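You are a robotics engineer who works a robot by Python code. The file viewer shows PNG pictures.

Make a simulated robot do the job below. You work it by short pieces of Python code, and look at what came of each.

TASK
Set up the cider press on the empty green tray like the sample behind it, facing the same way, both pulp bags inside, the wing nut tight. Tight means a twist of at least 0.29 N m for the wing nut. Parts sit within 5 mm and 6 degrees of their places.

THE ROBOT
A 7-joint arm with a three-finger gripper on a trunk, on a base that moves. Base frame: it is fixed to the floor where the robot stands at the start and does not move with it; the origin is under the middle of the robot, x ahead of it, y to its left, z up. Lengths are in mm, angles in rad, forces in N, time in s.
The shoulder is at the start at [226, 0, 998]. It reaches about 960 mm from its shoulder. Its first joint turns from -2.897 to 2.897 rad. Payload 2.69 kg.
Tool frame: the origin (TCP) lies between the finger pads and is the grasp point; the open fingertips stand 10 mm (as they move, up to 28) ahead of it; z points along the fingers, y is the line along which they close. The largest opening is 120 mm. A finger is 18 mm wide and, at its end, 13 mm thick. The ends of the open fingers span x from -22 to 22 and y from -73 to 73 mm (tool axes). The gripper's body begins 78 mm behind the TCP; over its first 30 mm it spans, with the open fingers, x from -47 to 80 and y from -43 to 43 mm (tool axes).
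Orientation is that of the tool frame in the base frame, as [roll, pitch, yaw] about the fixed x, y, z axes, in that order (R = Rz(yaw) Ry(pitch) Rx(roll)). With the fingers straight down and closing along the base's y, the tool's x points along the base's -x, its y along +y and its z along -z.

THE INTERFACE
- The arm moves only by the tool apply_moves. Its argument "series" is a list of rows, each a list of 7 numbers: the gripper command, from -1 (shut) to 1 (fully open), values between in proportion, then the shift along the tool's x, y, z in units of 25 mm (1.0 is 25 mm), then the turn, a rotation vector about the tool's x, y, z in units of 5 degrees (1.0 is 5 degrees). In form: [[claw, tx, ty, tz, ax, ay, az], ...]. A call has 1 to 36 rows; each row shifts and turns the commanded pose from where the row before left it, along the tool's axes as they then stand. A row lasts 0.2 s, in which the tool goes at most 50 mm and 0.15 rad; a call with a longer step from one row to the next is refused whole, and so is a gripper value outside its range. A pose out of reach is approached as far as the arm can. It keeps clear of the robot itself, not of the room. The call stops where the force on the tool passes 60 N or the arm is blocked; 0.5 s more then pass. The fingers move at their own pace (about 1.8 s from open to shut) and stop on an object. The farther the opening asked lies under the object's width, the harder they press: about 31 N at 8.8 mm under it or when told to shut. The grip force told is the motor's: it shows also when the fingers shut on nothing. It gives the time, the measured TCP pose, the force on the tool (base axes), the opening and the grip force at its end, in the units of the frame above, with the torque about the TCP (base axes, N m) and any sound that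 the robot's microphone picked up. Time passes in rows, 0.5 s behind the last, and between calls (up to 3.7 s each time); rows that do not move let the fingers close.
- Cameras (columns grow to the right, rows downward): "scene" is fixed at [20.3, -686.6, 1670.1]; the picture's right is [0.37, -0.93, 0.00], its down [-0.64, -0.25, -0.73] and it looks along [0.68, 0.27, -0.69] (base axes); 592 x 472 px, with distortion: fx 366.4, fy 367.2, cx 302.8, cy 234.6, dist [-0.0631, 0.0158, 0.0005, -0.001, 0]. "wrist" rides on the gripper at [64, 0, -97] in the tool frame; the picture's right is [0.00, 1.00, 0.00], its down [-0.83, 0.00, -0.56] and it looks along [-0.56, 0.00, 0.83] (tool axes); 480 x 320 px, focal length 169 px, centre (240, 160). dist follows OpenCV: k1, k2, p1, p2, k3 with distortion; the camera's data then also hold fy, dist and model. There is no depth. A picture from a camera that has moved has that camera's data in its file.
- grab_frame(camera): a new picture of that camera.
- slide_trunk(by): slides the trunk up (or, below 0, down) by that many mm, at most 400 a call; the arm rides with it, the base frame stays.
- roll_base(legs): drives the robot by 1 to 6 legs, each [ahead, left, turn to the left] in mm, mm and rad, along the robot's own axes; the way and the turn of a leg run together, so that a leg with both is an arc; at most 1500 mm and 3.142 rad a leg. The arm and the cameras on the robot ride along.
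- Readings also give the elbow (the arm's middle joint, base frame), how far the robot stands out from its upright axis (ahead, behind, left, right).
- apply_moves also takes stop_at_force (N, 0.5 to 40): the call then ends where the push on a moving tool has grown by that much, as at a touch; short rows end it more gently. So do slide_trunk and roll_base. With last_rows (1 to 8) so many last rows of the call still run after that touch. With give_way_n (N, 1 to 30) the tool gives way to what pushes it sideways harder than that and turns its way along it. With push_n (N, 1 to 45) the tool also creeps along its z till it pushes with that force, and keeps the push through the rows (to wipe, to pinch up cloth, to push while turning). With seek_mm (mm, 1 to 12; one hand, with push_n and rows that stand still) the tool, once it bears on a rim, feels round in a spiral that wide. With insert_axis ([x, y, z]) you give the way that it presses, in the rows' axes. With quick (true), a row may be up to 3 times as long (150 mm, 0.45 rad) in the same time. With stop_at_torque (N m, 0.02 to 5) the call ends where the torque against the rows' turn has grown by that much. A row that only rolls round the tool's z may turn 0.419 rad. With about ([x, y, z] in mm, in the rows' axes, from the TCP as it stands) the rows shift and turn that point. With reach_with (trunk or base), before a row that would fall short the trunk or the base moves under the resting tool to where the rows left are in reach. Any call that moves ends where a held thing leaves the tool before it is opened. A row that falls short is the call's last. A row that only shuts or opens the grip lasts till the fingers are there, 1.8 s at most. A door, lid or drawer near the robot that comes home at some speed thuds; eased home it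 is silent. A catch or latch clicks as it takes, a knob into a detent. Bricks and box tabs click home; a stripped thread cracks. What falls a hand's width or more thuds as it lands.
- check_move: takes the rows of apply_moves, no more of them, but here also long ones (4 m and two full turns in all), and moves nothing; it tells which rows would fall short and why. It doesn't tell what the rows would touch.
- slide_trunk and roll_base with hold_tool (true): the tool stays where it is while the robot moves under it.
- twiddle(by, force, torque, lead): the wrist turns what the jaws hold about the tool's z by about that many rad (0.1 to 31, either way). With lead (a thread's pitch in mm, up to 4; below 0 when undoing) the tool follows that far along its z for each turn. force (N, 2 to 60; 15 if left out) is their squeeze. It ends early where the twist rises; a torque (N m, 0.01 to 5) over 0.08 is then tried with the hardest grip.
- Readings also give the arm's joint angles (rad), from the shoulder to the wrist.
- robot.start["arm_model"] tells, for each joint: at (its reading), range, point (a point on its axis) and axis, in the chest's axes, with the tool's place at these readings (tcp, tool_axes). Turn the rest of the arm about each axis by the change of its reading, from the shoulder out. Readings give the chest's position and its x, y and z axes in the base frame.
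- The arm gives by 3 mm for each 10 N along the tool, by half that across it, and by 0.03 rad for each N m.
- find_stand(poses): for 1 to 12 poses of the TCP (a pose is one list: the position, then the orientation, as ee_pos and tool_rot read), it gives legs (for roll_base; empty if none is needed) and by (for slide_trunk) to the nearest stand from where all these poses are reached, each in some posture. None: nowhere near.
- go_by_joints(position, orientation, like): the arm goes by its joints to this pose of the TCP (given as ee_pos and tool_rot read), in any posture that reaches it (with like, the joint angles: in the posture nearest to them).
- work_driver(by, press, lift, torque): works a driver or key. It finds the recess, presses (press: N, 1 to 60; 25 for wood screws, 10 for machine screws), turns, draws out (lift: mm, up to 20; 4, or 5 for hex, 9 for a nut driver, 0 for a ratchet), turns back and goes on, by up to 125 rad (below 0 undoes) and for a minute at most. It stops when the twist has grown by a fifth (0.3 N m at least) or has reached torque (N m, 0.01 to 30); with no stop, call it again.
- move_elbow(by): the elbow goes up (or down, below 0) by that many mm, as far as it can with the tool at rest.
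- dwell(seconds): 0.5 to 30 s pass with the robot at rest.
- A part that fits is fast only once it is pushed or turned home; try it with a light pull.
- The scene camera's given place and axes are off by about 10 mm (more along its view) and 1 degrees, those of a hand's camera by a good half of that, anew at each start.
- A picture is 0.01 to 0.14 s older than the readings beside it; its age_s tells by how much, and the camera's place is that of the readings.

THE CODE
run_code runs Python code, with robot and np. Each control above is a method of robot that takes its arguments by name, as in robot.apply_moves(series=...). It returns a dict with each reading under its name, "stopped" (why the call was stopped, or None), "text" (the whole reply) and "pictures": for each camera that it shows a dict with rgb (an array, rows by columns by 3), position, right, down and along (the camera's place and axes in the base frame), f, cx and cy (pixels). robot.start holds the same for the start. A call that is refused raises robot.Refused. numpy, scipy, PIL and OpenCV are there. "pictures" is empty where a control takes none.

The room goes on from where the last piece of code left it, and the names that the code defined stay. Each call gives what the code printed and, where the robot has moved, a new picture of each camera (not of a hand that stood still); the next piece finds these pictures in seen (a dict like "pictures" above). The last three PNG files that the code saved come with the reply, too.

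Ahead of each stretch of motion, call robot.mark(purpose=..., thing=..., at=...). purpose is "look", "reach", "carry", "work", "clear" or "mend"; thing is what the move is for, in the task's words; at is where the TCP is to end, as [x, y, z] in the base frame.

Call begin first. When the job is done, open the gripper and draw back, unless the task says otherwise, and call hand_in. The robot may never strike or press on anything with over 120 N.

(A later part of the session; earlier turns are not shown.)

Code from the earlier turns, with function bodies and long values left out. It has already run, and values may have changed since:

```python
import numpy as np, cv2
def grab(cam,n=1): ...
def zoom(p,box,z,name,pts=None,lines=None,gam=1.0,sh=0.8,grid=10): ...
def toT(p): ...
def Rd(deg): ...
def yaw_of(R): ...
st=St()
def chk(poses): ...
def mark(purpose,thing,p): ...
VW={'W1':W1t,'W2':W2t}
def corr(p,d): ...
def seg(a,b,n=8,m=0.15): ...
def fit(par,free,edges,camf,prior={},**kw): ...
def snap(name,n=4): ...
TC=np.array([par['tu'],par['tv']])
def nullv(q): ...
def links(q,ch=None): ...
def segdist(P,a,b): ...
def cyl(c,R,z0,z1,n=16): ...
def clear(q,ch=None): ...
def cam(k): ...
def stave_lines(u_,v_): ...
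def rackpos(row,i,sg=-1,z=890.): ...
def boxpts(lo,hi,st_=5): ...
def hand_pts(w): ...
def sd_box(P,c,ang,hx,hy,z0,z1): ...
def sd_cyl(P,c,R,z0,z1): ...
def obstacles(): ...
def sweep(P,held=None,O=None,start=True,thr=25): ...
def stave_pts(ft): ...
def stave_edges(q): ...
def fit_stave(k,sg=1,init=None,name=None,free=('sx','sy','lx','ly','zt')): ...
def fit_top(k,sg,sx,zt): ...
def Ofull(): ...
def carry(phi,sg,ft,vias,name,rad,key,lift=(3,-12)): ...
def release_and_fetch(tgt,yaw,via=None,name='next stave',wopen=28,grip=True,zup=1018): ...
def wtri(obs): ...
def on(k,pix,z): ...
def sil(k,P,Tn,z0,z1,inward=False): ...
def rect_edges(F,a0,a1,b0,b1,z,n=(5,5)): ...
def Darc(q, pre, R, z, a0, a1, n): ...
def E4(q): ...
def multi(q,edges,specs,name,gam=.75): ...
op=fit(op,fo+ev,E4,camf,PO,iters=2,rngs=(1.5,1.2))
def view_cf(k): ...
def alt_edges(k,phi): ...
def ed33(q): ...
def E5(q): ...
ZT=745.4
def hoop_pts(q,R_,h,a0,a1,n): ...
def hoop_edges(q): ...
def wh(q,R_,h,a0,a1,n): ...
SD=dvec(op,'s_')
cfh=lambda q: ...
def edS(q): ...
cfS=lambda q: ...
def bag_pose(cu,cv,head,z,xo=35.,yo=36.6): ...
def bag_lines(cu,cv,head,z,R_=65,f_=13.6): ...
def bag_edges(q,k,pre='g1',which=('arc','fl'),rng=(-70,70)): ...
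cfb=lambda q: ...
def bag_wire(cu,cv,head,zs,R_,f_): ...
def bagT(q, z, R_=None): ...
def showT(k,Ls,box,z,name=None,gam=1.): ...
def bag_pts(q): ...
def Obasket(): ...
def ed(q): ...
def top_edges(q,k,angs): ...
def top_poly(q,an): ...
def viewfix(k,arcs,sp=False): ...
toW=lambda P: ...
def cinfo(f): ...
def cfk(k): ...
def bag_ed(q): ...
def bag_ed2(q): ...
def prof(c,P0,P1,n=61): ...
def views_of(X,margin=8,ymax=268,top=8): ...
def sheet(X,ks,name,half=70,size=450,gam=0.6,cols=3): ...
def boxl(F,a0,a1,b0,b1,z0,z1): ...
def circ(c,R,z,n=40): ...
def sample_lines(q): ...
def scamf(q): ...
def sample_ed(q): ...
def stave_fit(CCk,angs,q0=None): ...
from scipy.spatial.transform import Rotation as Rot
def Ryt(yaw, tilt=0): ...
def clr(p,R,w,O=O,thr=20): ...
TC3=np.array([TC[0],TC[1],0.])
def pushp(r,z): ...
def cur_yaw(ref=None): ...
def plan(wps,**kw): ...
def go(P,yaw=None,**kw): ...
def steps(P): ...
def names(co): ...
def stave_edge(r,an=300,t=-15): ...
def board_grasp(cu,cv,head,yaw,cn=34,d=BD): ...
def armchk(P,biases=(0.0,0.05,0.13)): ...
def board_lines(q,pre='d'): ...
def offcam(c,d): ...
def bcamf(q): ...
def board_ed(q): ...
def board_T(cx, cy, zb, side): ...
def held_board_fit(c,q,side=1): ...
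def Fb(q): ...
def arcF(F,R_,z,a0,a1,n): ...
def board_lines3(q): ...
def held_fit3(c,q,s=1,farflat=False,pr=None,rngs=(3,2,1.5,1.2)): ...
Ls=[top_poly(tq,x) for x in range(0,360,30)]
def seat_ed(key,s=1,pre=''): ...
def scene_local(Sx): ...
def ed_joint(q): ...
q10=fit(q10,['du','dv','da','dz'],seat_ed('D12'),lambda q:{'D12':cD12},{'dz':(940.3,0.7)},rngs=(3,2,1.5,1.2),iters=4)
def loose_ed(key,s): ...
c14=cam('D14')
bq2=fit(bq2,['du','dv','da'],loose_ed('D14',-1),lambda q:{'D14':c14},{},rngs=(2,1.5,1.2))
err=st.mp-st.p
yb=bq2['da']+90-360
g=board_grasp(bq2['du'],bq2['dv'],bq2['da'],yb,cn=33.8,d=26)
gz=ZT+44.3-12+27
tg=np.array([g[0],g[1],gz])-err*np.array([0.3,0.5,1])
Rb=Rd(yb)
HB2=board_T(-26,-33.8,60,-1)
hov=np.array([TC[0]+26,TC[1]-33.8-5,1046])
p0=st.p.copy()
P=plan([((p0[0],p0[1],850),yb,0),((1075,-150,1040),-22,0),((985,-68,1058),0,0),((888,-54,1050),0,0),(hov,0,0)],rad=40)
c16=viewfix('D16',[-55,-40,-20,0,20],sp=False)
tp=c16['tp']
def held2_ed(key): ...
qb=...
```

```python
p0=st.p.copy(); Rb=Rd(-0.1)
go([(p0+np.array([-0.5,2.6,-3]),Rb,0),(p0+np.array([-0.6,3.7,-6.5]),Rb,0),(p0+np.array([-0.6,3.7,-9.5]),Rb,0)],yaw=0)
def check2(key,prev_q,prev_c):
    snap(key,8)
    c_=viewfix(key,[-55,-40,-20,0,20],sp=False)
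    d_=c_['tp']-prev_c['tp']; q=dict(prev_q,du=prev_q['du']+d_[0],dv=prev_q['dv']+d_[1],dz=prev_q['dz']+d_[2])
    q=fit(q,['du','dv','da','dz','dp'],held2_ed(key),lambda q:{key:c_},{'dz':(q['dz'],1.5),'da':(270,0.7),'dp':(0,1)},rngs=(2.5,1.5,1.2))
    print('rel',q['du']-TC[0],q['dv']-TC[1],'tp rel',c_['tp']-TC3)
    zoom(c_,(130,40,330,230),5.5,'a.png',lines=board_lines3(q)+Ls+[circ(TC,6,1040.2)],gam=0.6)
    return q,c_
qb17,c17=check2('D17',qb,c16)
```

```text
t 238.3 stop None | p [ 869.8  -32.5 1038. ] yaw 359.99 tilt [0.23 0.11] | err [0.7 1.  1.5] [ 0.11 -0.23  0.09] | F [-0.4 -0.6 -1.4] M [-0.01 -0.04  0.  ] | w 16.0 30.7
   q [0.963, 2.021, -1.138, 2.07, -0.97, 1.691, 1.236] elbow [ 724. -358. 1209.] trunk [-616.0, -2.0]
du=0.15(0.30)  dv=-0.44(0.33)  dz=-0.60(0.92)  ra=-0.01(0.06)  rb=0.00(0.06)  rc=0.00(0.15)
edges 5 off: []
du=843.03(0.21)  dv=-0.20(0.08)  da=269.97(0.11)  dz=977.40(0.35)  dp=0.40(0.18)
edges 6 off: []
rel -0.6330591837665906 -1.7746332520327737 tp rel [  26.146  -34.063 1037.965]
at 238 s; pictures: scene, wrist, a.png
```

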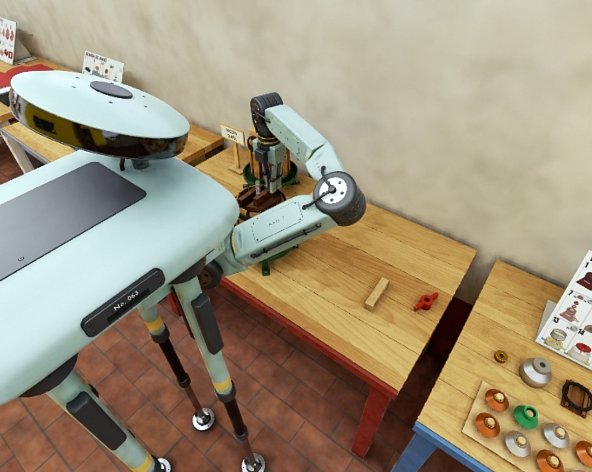

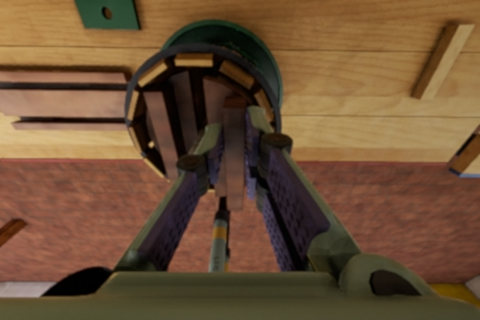

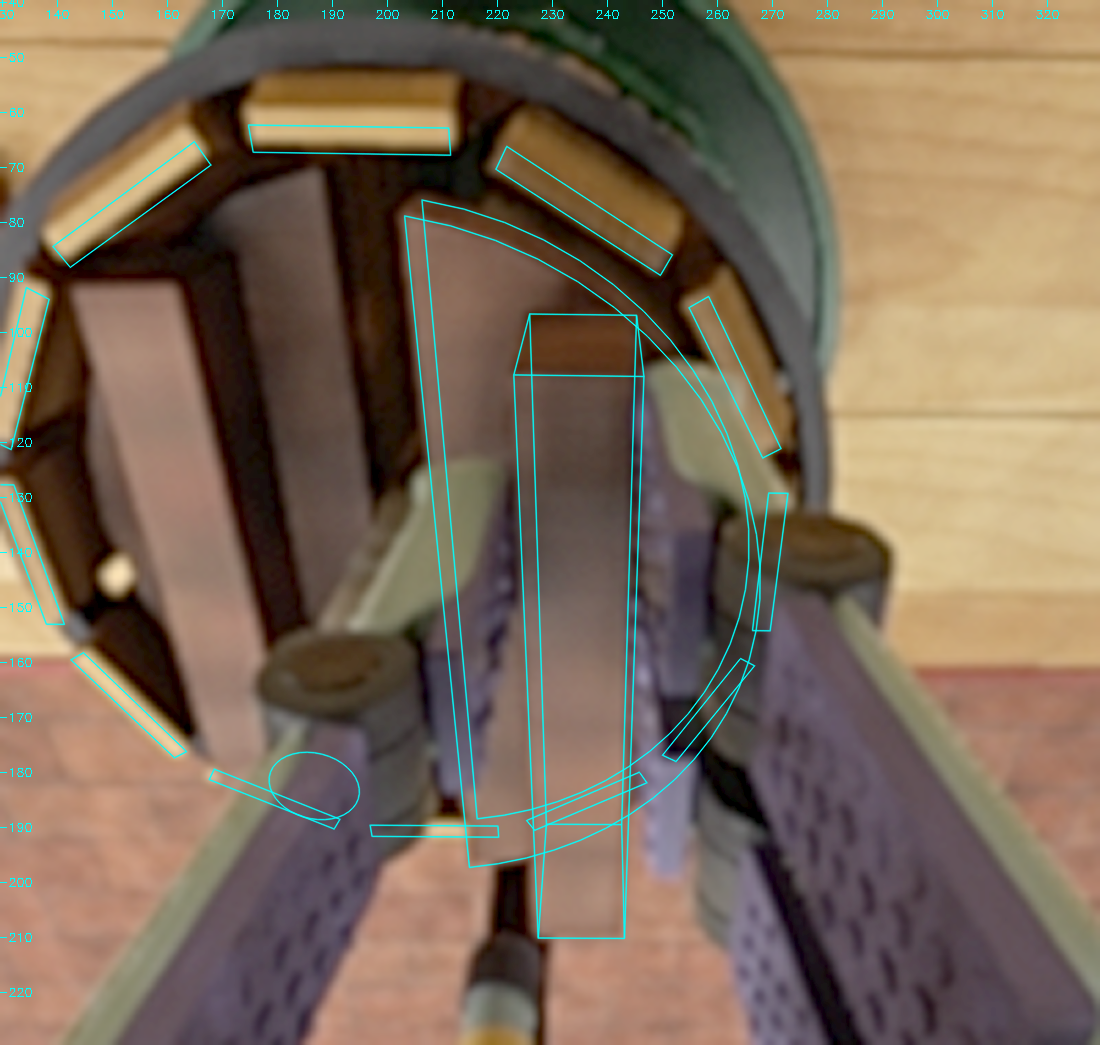

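```python
p0=st.p.copy(); px=p0+np.array([1.0,-0.2,0])
go([(np.array([px[0],px[1],z]),Rb,0) for z in (1032,1022,1011,1001.5)],yaw=0,stop_at_force=4)
qb18,c18=check2('D18',qb17,c17)
```

```text
t 240.2 stop None | p [ 869.7  -32.3 1003.8] yaw 359.99 tilt [0.23 0.1 ] | err [-0.4  1.5  2.3] [ 0.1  -0.23  0.09] | F [ 0.2 -0.5 -1.8] M [ 0.02 -0.    0.02] | w 16.0 30.7
   q [0.934, 1.922, -1.171, 2.129, -1.063, 1.696, 1.29] elbow [ 742. -367. 1174.] trunk [-616.0, -2.0]
du=0.73(0.26)  dv=-0.21(0.29)  dz=-0.38(0.74)  ra=-0.00(0.06)  rb=-0.00(0.06)  rc=-0.00(0.15)
edges 5 off: []
du=842.16(0.32)  dv=0.51(0.09)  da=269.98(0.11)  dz=942.28(0.34)  dp=-0.81(0.22)
edges 6 off: ['D18/c0:0.31']
rel -1.4985177591036063 -1.058291623138512 tp rel [  26.007  -33.843 1003.797]
at 240 s; pictures: scene, wrist, a.png
```

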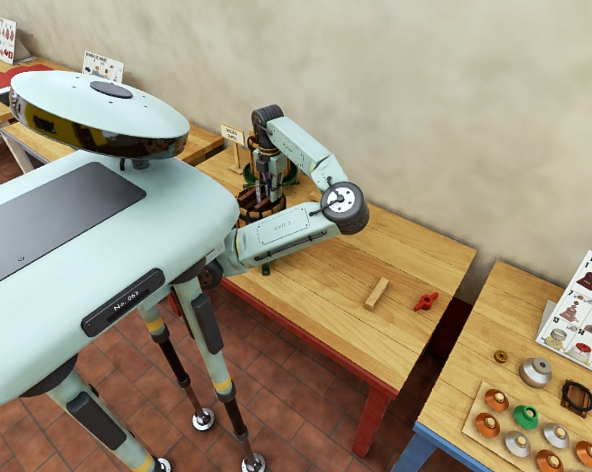

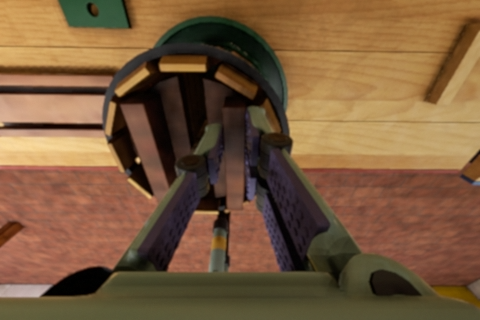

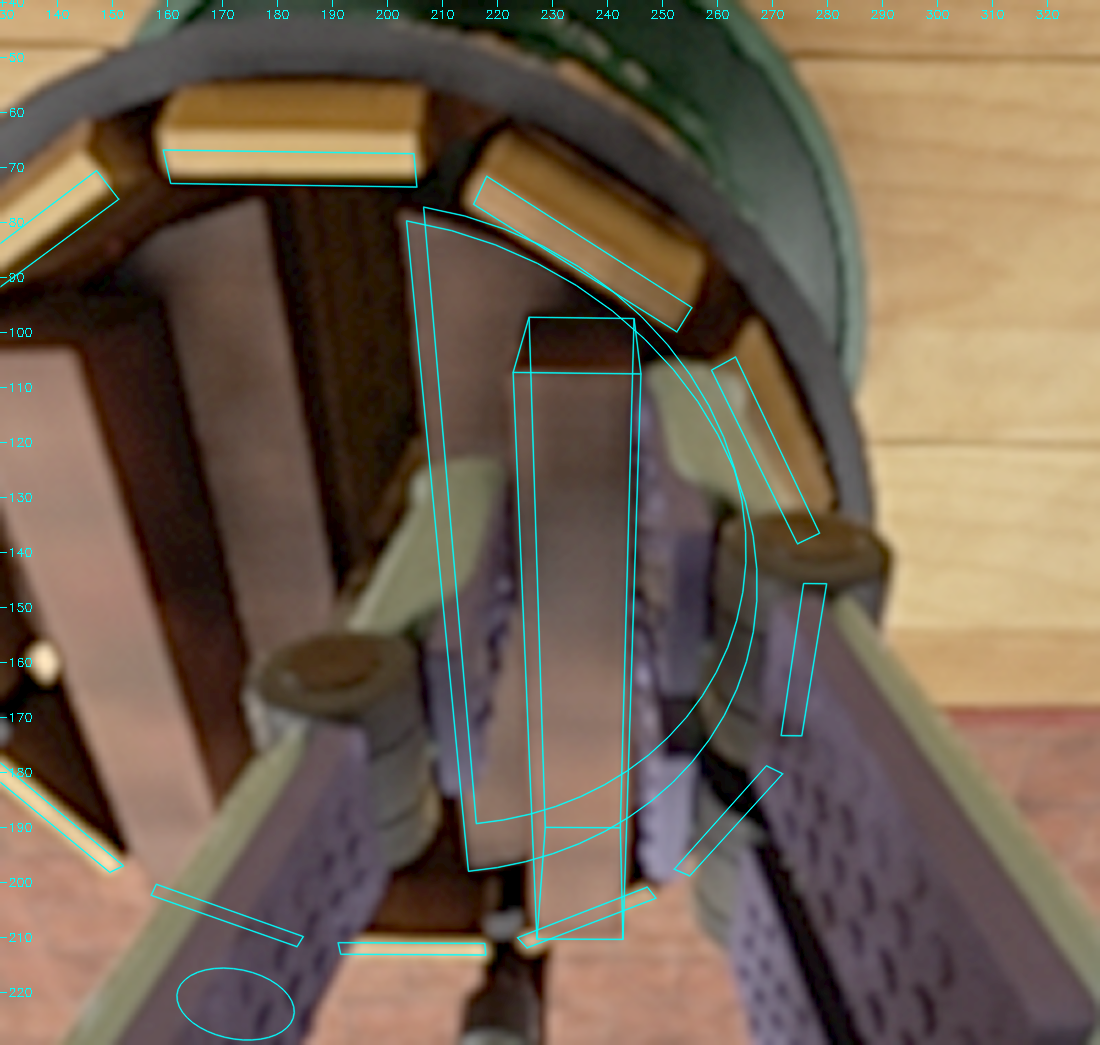

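```python
p0=st.p.copy()
mark('clear','half board',p0+np.array([10,0,40]))
go([(p0,st.R,25)])
snap('D19',8)
c19=viewfix('D19',[-55,-40,-20,0,20],sp=False)
def seat2_ed(key):
    s=-1
    def ed(q):
        F=Fb(q); zt=q['dT']; zc=q['cH']; E=[]; R_=q['dR']; L=q['cL']; c0,c1=q['c0'],q['c1']
        def A(n,a,b,m=6): E.append((key,n,seg(F(*a),F(*b),m,0.1),{}))
        A('flat',(q['d0'],-s*63,zt),(q['d0'],-s*35,zt),6)
        A('cfar',(c0+1,s*L,zc),(c1-1,s*L,zc),4); A('cnear',(c0+1,-s*L,zc),(c1-1,-s*L,zc),4)
        A('c1',(c1,s*10,zc),(c1,s*L,zc),5); A('c0',(c0,-s*40,zc),(c0,s*L,zc),10)
        return E
    return ed
qb19=fit(dict(qb18,dp=0,dz=940.3),['du','dv','da','dz'],seat2_ed('D19'),lambda q:{'D19':c19},{},rngs=(2.5,1.5,1.2))
print('rel',qb19['du']-TC[0],qb19['dv']-TC[1],'cleat top',qb19['dz']+qb19['cH'])
zoom(c19,(110,40,310,230),5.5,'a.png',lines=board_lines3(qb19)+board_lines3(q10)[1:4:2],gam=0.6)
```

```text
t 240.8 stop None | p [ 869.9  -32.3 1003.4] yaw 359.98 tilt [0.25 0.09] | err [-0.2  1.5  1.9] [ 0.09 -0.25  0.08] | F [0.1 0.4 1.6] M [-0.03  0.02  0.01] | w 24.4 0.1
   q [0.934, 1.922, -1.173, 2.129, -1.065, 1.695, 1.29] elbow [ 742. -367. 1174.] trunk [-616.0, -2.0]
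   >> mean force: [0.25, -0.34, -0.45]
du=0.39(0.26)  dv=-0.04(0.29)  dz=-0.42(0.76)  ra=-0.00(0.06)  rb=-0.00(0.06)  rc=-0.00(0.15)
edges 5 off: []
du=844.17(0.18)  dv=0.56(0.10)  da=269.30(0.14)  dz=942.47(0.27)
edges 5 off: ['D19/c1:-0.38']
rel 0.5120060201186334 -1.0071543051735368 cleat top 987.1875652939218
at 241 s; pictures: scene, wrist, a.png
```

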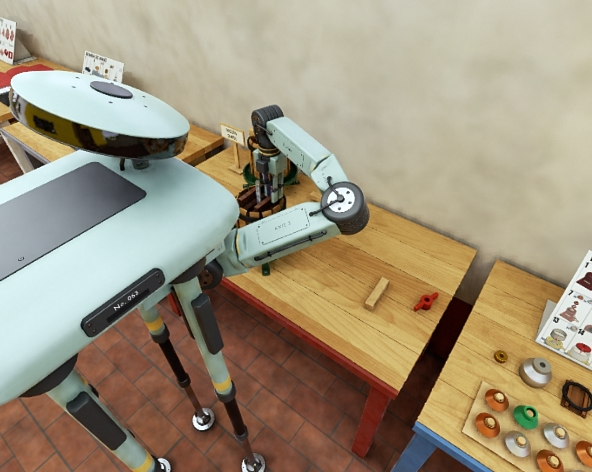

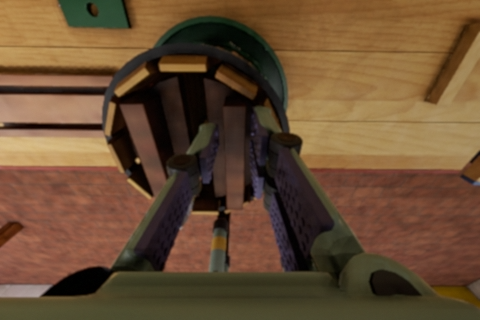

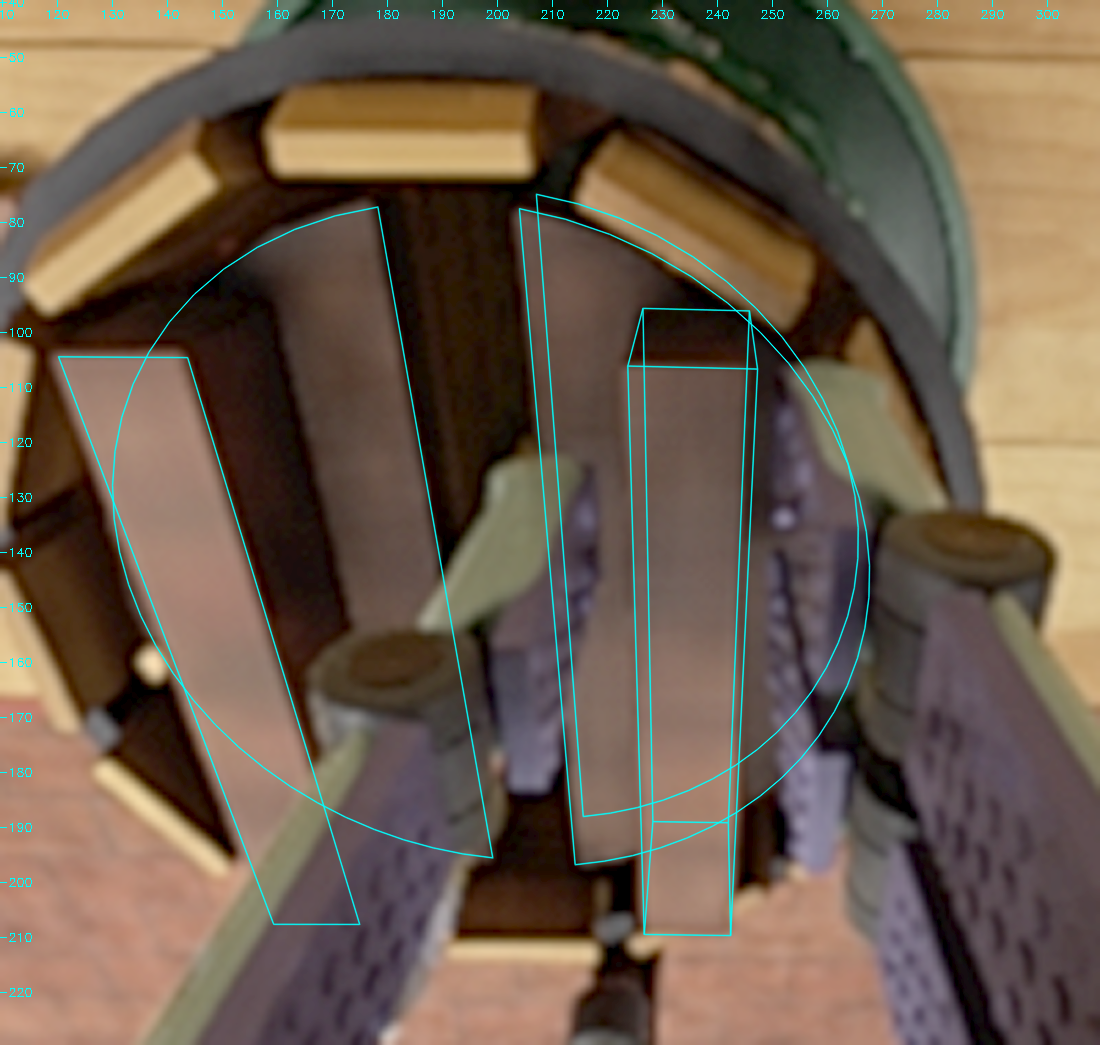

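```python
def blk_grasp(cu,cv,yaw,d): return np.array([cu+d*np.cos(np.radians(yaw)),cv+d*np.sin(np.radians(yaw))])
yk=op['k1a']; gk=blk_grasp(op['k1u']-1,op['k1v']-0.5,yk,38.5); print(gk)
p0=st.p.copy()
P=plan([((p0[0]+2,p0[1],1032),0,27),((900,-130,1035),1,36),((gk[0],gk[1]+25,900),yk,48),((gk[0],gk[1],832),yk,48)],rad=40)
steps(P); sweep(P,None,Obasket()); armchk(P+[(np.array([gk[0],gk[1],780]),Rd(yk),40)],(0.0,0.05))
for p,R,w in P: print(p.round(0),round(yaw_of(R)),round(w))
mark('reach','block',np.array([gk[0],gk[1],781]))
go(P,yaw=yk)
snap('K1',8)
kq=dict(ku=op['k1u']-1,kv=op['k1v']-0.5,ka=op['k1a'],kz=ZT,kH=27,kL=62,kW=12.5,kp=0,kr=0)
def Fk(q):
    Rm=Rot.from_euler('z',q['ka'],degrees=True).as_matrix()@Rot.from_euler('yx',[q['kp'],q['kr']],degrees=True).as_matrix()
    o=np.array([q['ku'],q['kv'],q['kz']])
    return lambda a,b,z:o+Rm@np.array([a,b,z])
def blk_lines(q): return boxl(Fk(q),-q['kL'],q['kL'],-q['kW'],q['kW'],0,q['kH'])
zoom(cam('K1'),(160,50,320,210),6,'a.png',lines=blk_lines(kq),gam=0.9)
```

```text
[ 939.673 -424.648]
rows 13 max step 41.2 max turn 0.4
clearance {'spindle': (8.6, 1), 's330': (8.3, 1), 's300': (7.4, 1), 's270': (10.4, 1), 'hoop': (20.4, 1)}
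bias 0.0 {'spindle': 164, 'basket': 190, 'sample': 335, 'rack': 357} q [ 1.49  1.5  -1.56  1.72 -1.64  1.6   0.17] elbow [ 581. -469. 1009.] err 0.0
bias 0.05 {'spindle': 167, 'basket': 200, 'sample': 335, 'rack': 357} q [ 1.48  1.64 -1.69  1.72 -1.51  1.45  0.17] elbow [ 583. -469. 1058.] err 0.0
[ 872.  -35. 1022.] 360 26
[ 883.  -72. 1033.] 0 31
[ 894. -111. 1033.] 1 34
[ 903. -150. 1024.] 1 37
[ 908. -187. 1006.] 1 39
[ 914. -223.  988.] 2 40
[ 919. -260.  970.] 2 42
[ 924. -296.  952.] 2 43
[ 930. -333.  933.] 2 45
[ 935. -369.  915.] 3 47
[ 939. -400.  888.] 3 48
[ 940. -418.  851.] 3 48
[ 940. -425.  832.] 3 48
t 243.9 stop None | p [ 940.1 -423.9  835.4] yaw 3.28 tilt [-0.    0.23] | err [0.4 0.7 3.4] [0.23 0.   0.3 ] | F [-0.8  0.6  0.8] M [-0.01 -0.02  0.02] | w 46.9 0.1
   q [1.485, 1.644, -1.552, 1.716, -1.491, 1.578, 0.162] elbow [ 579. -468. 1066.] trunk [-616.0, -2.0]
at 244 s; pictures: scene, wrist, a.png
```

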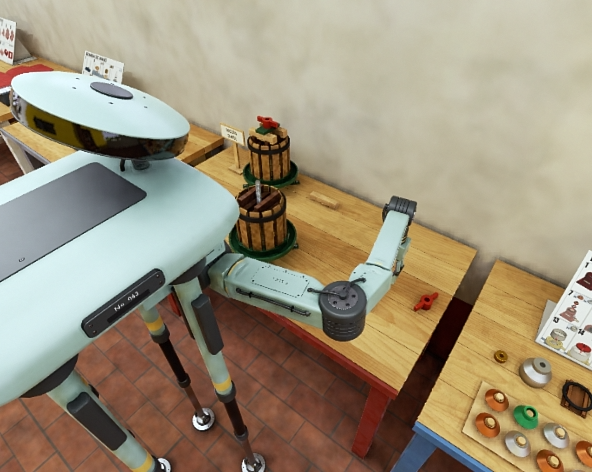

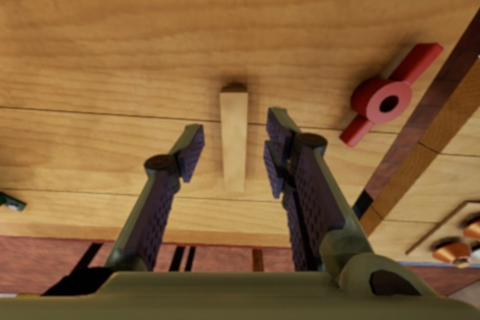

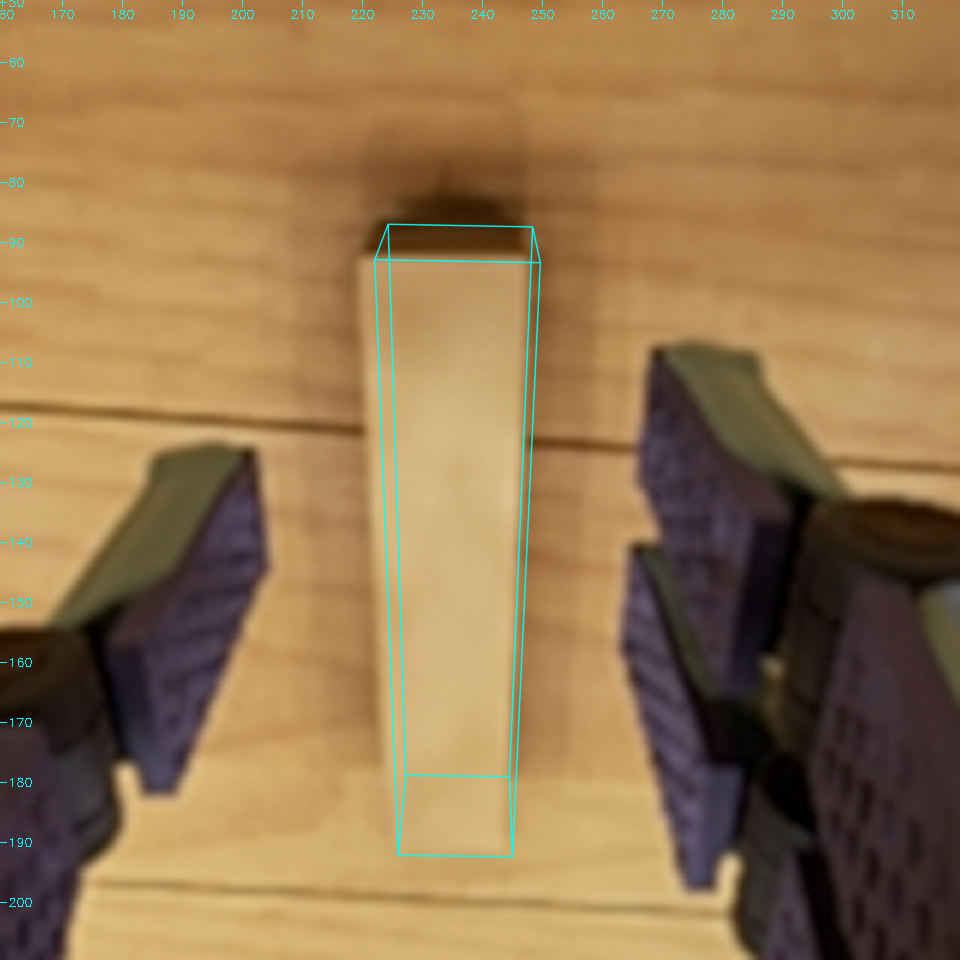

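```python
KC={k:cam(k) for k in ['K1','H2','H1','B2','B8']}
def kcamf(q): return {k:offcam(c,[q.get(k+'x',0),q.get(k+'y',0),q.get(k+'z',0)]) for k,c in KC.items()}
def blk_ed_all(q):
    F=Fk(q); L=q['kL']; W=q['kW']; H=q['kH']; E=[]
    def A(k,n,a,b,m=6): E.append((k,n,seg(F(*a),F(*b),m,0.1),{'ch':[0,0.3,1]}))
    for k in ['K1','B2','B8']:
        A(k,'l',(-L+15,W,H),(L-10,W,H),10); A(k,'r',(-L+15,-W,H),(L-10,-W,H),10); A(k,'p',(L,-W,H),(L,W,H),5); A(k,'m',(-L,-W,H),(-L,W,H),5)
    for k in ['H1','H2']:
        A(k,'l',(-L,W,H),(0,W,H),8); A(k,'r',(-L,-W,H),(0,-W,H),8); A(k,'m',(-L,-W,H),(-L,W,H),5); A(k,'lb',(-L,W,0),(-L+12,W,0),3)
    return E
for k in ['H2','H1','B2','B8']:
    for x_ in 'xyz': kq[k+x_]=0.
pr={k+x_:(0,1.0) for k in ['H2','H1','B2','B8'] for x_ in 'xyz'}
kq['kv']+=1.8
kq1=fit(dict(kq),['ku','kv','ka','kH','kL','kW']+list(pr),blk_ed_all,kcamf,pr,rngs=(3.5,2.5,1.5,1.2),iters=4)
cs=kcamf(kq1)
zoom(cs['K1'],(190,70,280,210),7,'a.png',lines=blk_lines(kq1),gam=1.0)
zoom(cs['H2'],(60,110,220,260),7,'b.png',lines=blk_lines(kq1),gam=0.8)
Sx=corr(toT(grab('scene',8)),SD); VW['S7']=Sx
zoom(Sx,(215,105,315,265),7,'c.png',gam=0.7)
```

```text
ku=902.40(0.20)  kv=-424.62(0.10)  ka=3.03(0.10)  kH=27.67(0.27)  kL=61.28(0.15)  kW=12.54(0.05)  H2x=0.91(0.32)  H2y=-0.93(0.59)  H2z=1.30(0.72)  H1x=0.68(0.35)  H1y=-1.81(0.61)  H1z=0.77(0.81)  B2x=2.67(0.50)  B2y=-1.30(0.13)  B2z=-0.23(0.42)  B8x=0.13(0.36)  B8y=-0.45(0.34)  B8z=2.44(0.49)
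edges 20 off: []
at 244 s; pictures: a.png, b.png, c.png
```

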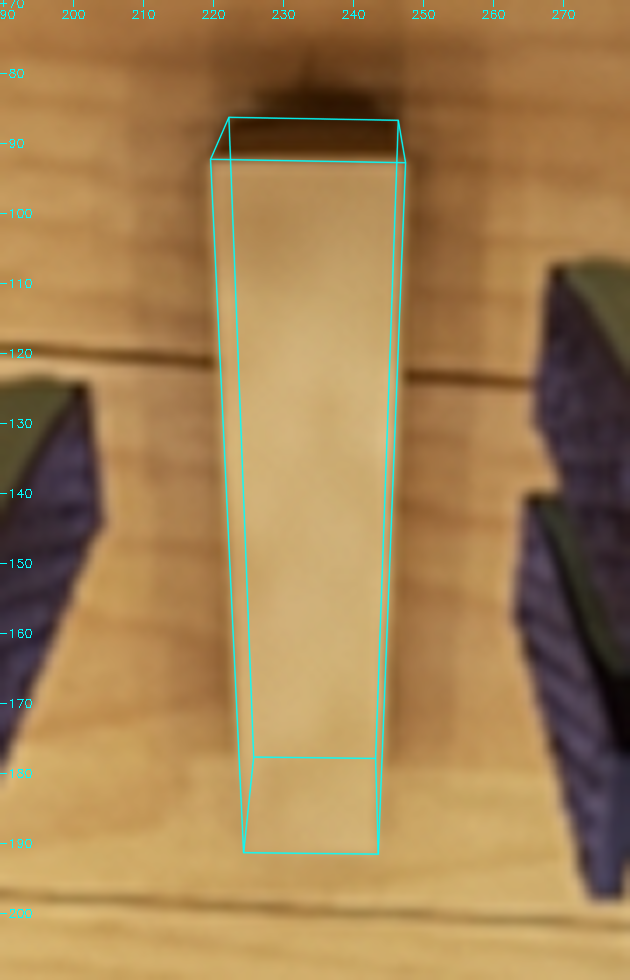

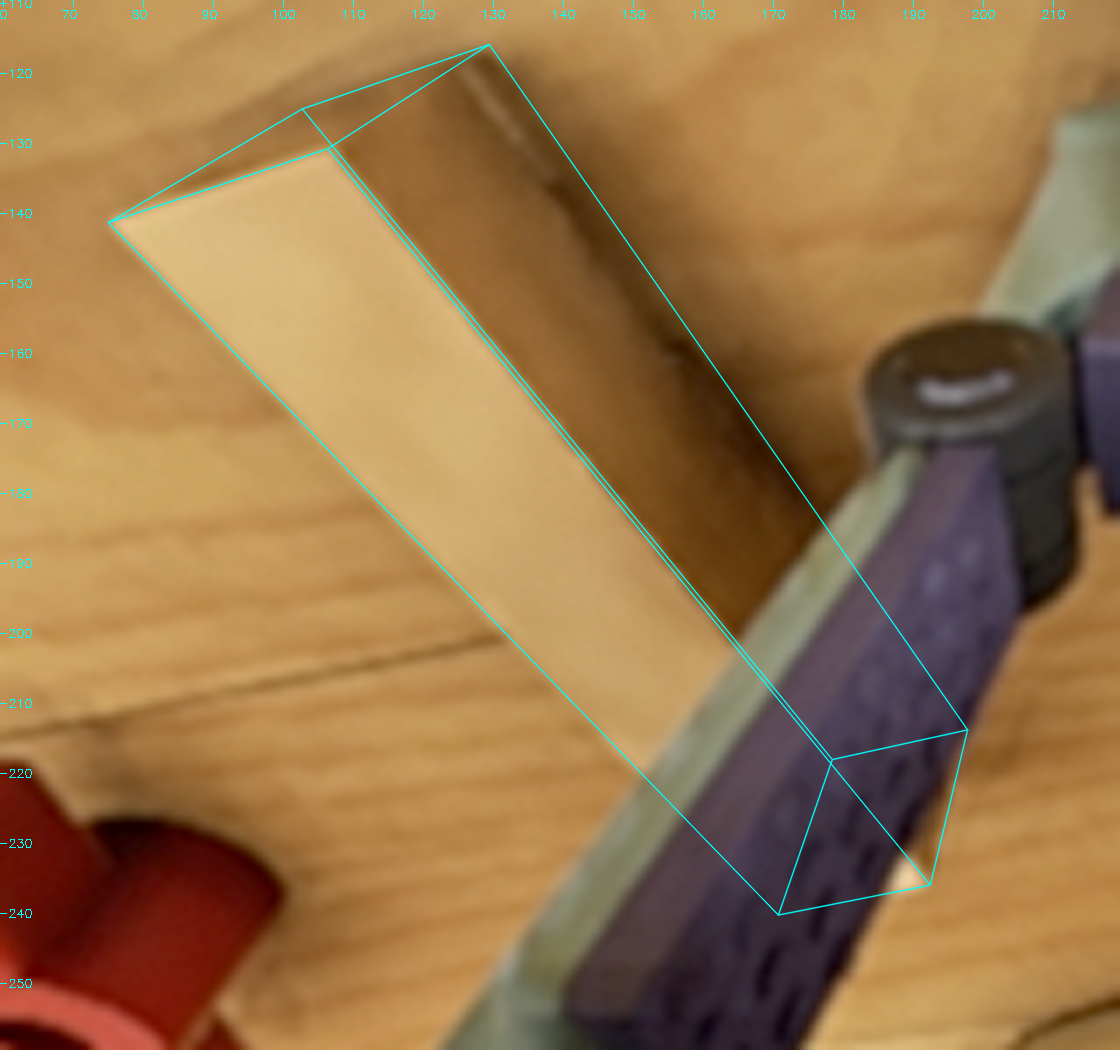

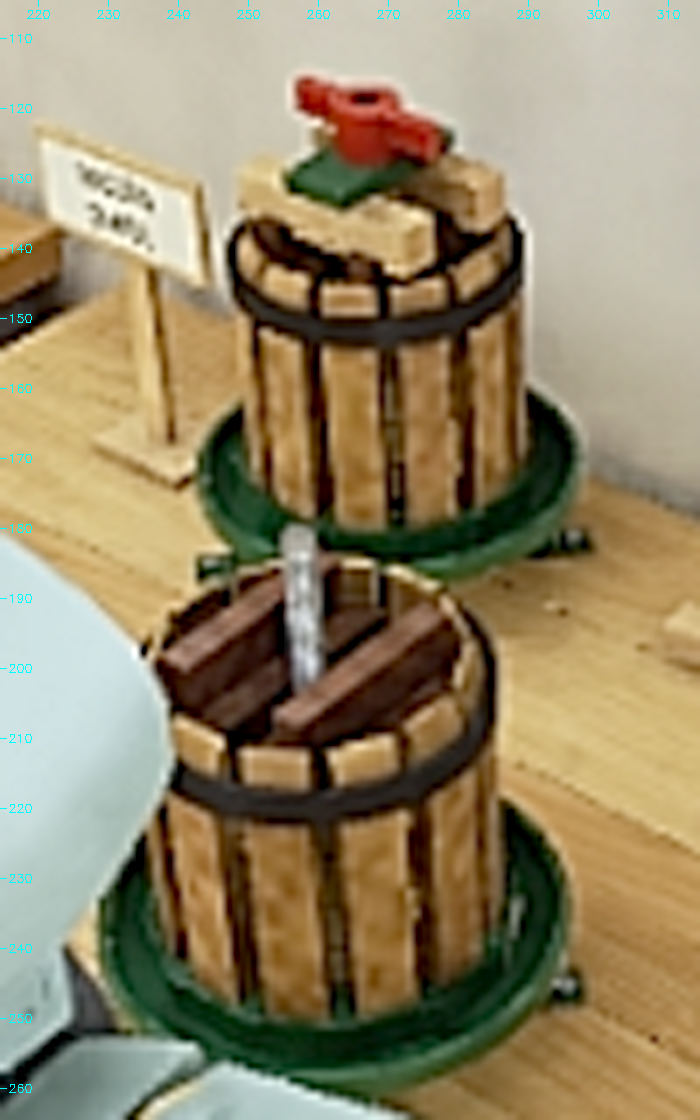

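```python
err=st.mp-st.p; yk=kq1['ka']
g=blk_grasp(kq1['ku'],kq1['kv'],yk,38.5); gz=782
tg=np.array([g[0],g[1],gz])-err*np.array([0.5,0.5,1])-np.array([0.6,0,0]); print(tg,err)
Rb=Rd(yk-0.25)
go([(np.array([tg[0],tg[1],z]),Rb,w) for z,w in [(808,42),(787,39),(tg[2],37),(tg[2],37)]],yaw=yk)
print(st.mp-np.array([g[0],g[1],gz]))
snap('K2',8)
zoom(cam('K2'),(160,60,320,240),5.5,'a.png',lines=blk_lines(kq1),gam=0.9)
```

```text
[ 940.055 -422.948  778.613] [0.388 0.719 3.387]
t 245.3 stop None | p [ 941.9 -422.7  780.9] yaw 2.74 tilt [ 0.21 -0.02] | err [1.8 0.2 2.3] [-0.02 -0.21 -0.04] | F [-1.1  0.3 -1.1] M [-0.01  0.01 -0.01] | w 37.2 0.1
   q [1.48, 1.581, -1.634, 1.721, -1.571, 1.503, 0.182] elbow [ 585. -471. 1038.] trunk [-616.0, -2.0]
[ 1.048 -0.118 -1.133]
at 245 s; pictures: scene, wrist, a.png
```

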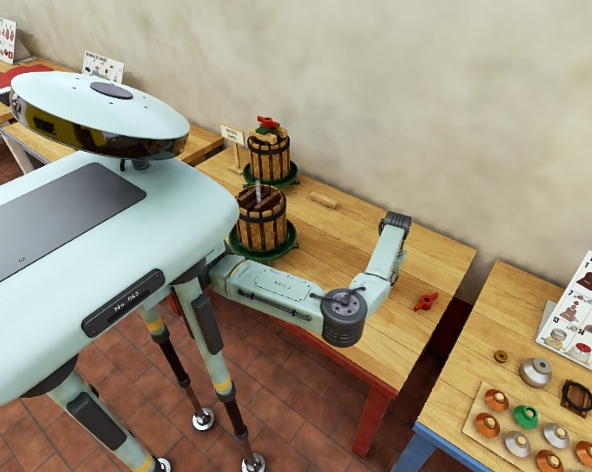

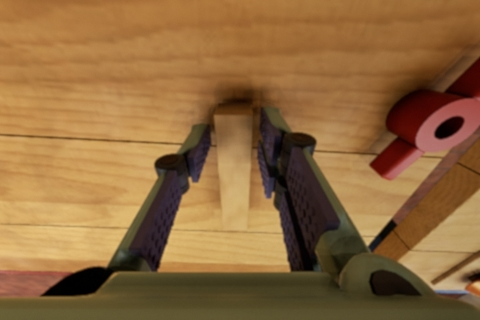

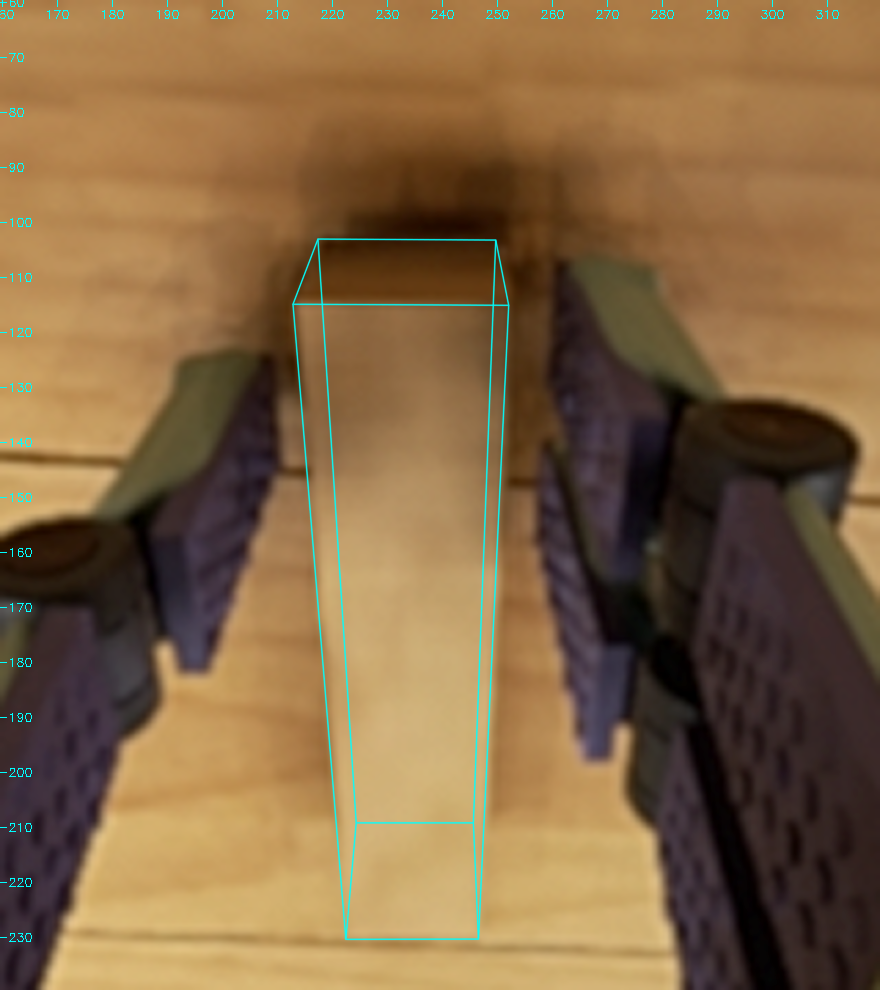

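```python
go([(st.p+np.array([0,0.5,1.5]),Rb,32),(st.p+np.array([0,0.5,1.5]),Rb,0)])
snap('K3',4)
HK=boxpts((-39.5-61.3,-12.5,9),(-39.5+61.3,12.5,37),6)
def Ostack():
    O=Obasket()
    for s_ in (1,-1): O['cleat%d'%s_]=lambda P,s_=s_:sd_box(P,np.array([TC[0],TC[1]+s_*34.5,0]),0,51.5,8,950,986)
    return O
hov=np.array([TC[0]-31.3,TC[1]+39.5,1036])
p0=st.p.copy()
P=plan([((p0[0],p0[1],830),yk,0),((850,-200,1040),62,0),((808,-60,1088),90,0),((808,42,1088),90,0),(hov,90,0)],rad=30)
steps(P); sweep(P,HK,Ostack()); armchk(P,(0.05,))
for p,R,w in P: print(p.round(0),round(yaw_of(R)),round(w))
chk(P)
```

```text
t 246.2 stop None | p [ 942.1 -421.8  781.7] yaw 2.77 tilt [0.29 0.  ] | err [2.1 0.7 1.6] [ 0.   -0.29 -0.01] | F [-0.5 -0.9 -0.2] M [-0.04 -0.03  0.01] | w 26.2 31.1
   q [1.48, 1.583, -1.632, 1.723, -1.569, 1.504, 0.183] elbow [ 584. -471. 1040.] trunk [-616.0, -2.0]
rows 17 max step 41.3 max turn 7.7
clearance {'spindle': (8.2, 17), 'cleat1': (13.0, 17), 'cleat-1': (13.0, 17)}
bias 0.05 {'spindle': 158, 'basket': 169, 'sample': 345, 'rack': 332} q [ 0.65  1.85 -1.01  2.14 -1.01  1.85  0.07] elbow [ 805. -301. 1153.] err 0.0
[ 940. -422.  801.] 3 0
[ 935. -411.  839.] 6 0
[ 924. -383.  867.] 14 0
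[ 912. -354.  895.] 21 0
[ 901. -325.  922.] 29 0
[ 889. -296.  949.] 36 0
[ 877. -268.  976.] 44 0
[ 866. -239. 1003.] 52 0
[ 854. -209. 1030.] 59 0
[ 842. -175. 1049.] 67 0
[ 831. -137. 1062.] 75 0
[ 820. -100. 1074.] 82 0
[ 810.  -61. 1085.] 88 0
[ 808.  -20. 1088.] 90 0
[ 808.   21. 1087.] 90 0
[ 811.   41. 1057.] 90 0
[ 812.   41. 1036.] 90 0
every row is in reach
at 246 s; pictures: scene, wrist
```

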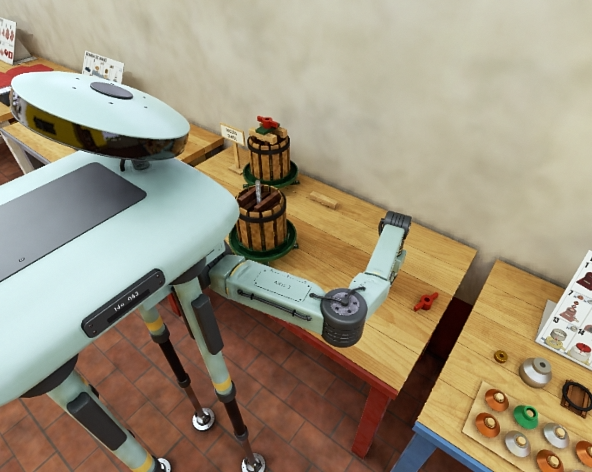

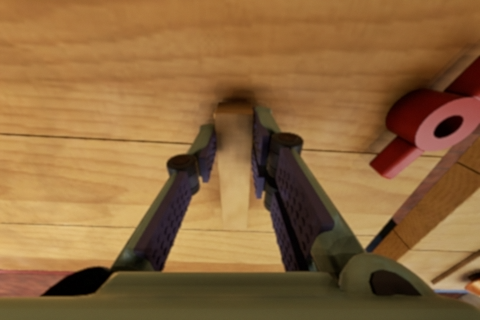

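```python
P=plan([((p0[0],p0[1],830),yk,0),((846,-200,1040),62,0),((802,-60,1084),90,0),((800,47,1080),90,0),((806,44,1050),90,0),(hov,90,0)],rad=25)
steps(P); sweep(P,HK,Ostack())
for p,R,w in P[-5:]: print(p.round(0),round(yaw_of(R)),round(w))
mark('carry','block',np.array([hov[0],hov[1],1016]))
go(P,yaw=90)
snap('K4',8)
c=cam('K4'); tp=c['tp']
kh=dict(kq1,ku=tp[0],kv=tp[1]-39.5,ka=90,kz=tp[2]-36.4,kW=13)
cleats=board_lines3(q10)[3:4]+board_lines3(dict(qb19,dz=940.8))[3:4]
zoom(c,(130,50,390,240),4.5,'a.png',lines=blk_lines(kh)+cleats+Ls+[circ(TC,6,1040.2)],gam=0.7)
```

```text
rows 17 max step 41.5 max turn 7.7
clearance {'spindle': (8.2, 17), 'cleat1': (13.0, 17), 'cleat-1': (13.0, 17)}
[ 804.  -60. 1082.] 89 0
[ 801.  -18. 1082.] 90 0
[ 800.   23. 1081.] 90 0
[ 805.   44. 1055.] 90 0
[ 812.   41. 1036.] 90 0
t 250.1 stop None | p [ 811.5   41.3 1036. ] yaw 90.03 tilt [ 0.23 -0.07] | err [-0.8  0.3  0. ] [-0.07 -0.23  0.03] | F [-0.4 -0.9 -0.1] M [ 0.    0.   -0.01] | w 26.2 30.8
   q [0.719, 1.953, -1.059, 2.15, -0.969, 1.749, 0.005] elbow [ 783. -307. 1191.] trunk [-616.0, -2.0]
at 250 s; pictures: scene, wrist, a.png
```

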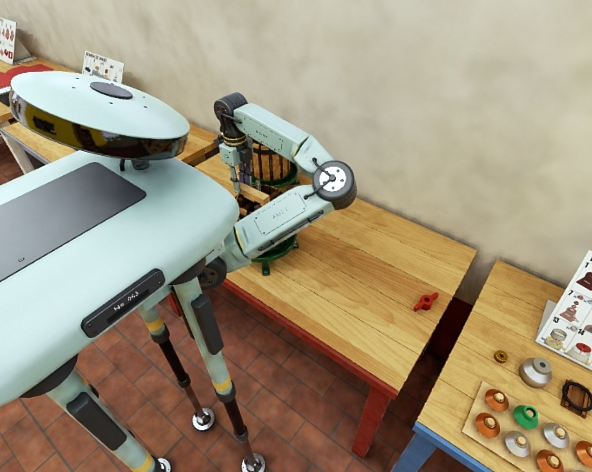

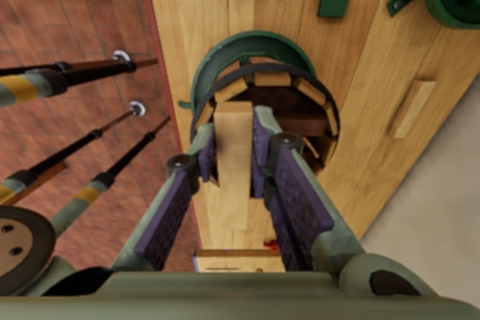

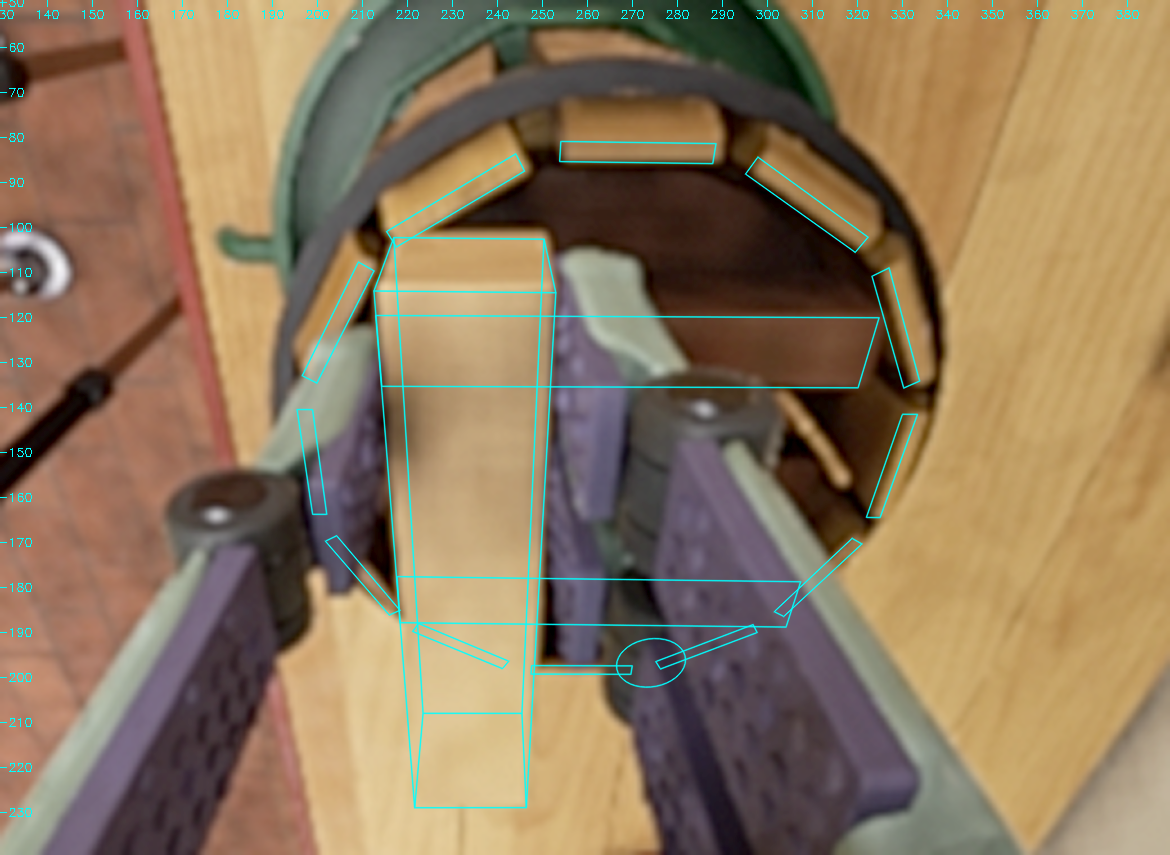

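```python
def held_blk(key,q,arcs=(50,70,90,110,130),free=('ku','kv','ka','kz'),draw=True):
    c_=viewfix(key,list(arcs),sp=False)
    def ed(q):
        F=Fk(q); L=q['kL']; W=q['kW']; H=q['kH']; E=[]
        def A(n,a,b,m=6): E.append((key,n,seg(F(*a),F(*b),m,0.1),{}))
        A('l',(-20,W,H),(L-5,W,H),10); A('r',(-20,-W,H),(L-5,-W,H),10); A('pb',(L,-W,0),(L,W,0),5); A('p',(L,-W,H),(L,W,H),5); A('m',(-L,-W,H),(-L,W,H),5)
        return E
    q=fit(dict(q),list(free),ed,lambda q:{key:c_},{'kz':(q['kz'],1.0),'ka':(q['ka'],0.7)},rngs=(2.5,1.5,1.2))
    print('rel',round(q['ku']-TC[0],1),round(q['kv']-TC[1],1),'bottom',round(q['kz'],1),'tp',(c_['tp']-TC3).round(1))
    if draw: zoom(c_,(130,50,390,240),4.5,'a.png',lines=blk_lines(q)+cleats+Ls+[circ(TC,6,1040.2)],gam=0.7)
    return q,c_
kh4,cK4=held_blk('K4',kh)
```

```text
du=-1.17(0.32)  dv=-0.14(0.28)  dz=-0.31(0.71)  ra=-0.00(0.06)  rb=0.01(0.06)  rc=-0.01(0.15)
edges 5 off: []
ku=810.60(0.13)  kv=2.57(0.15)  ka=89.87(0.32)  kz=999.07(0.28)
edges 5 off: ['K4/l:-0.44', 'K4/r:0.61', 'K4/p:-0.46']
rel -33.1 1.0 bottom 999.1 tp [ -32.1   39.8 1036. ]
at 250 s; pictures: a.png
```

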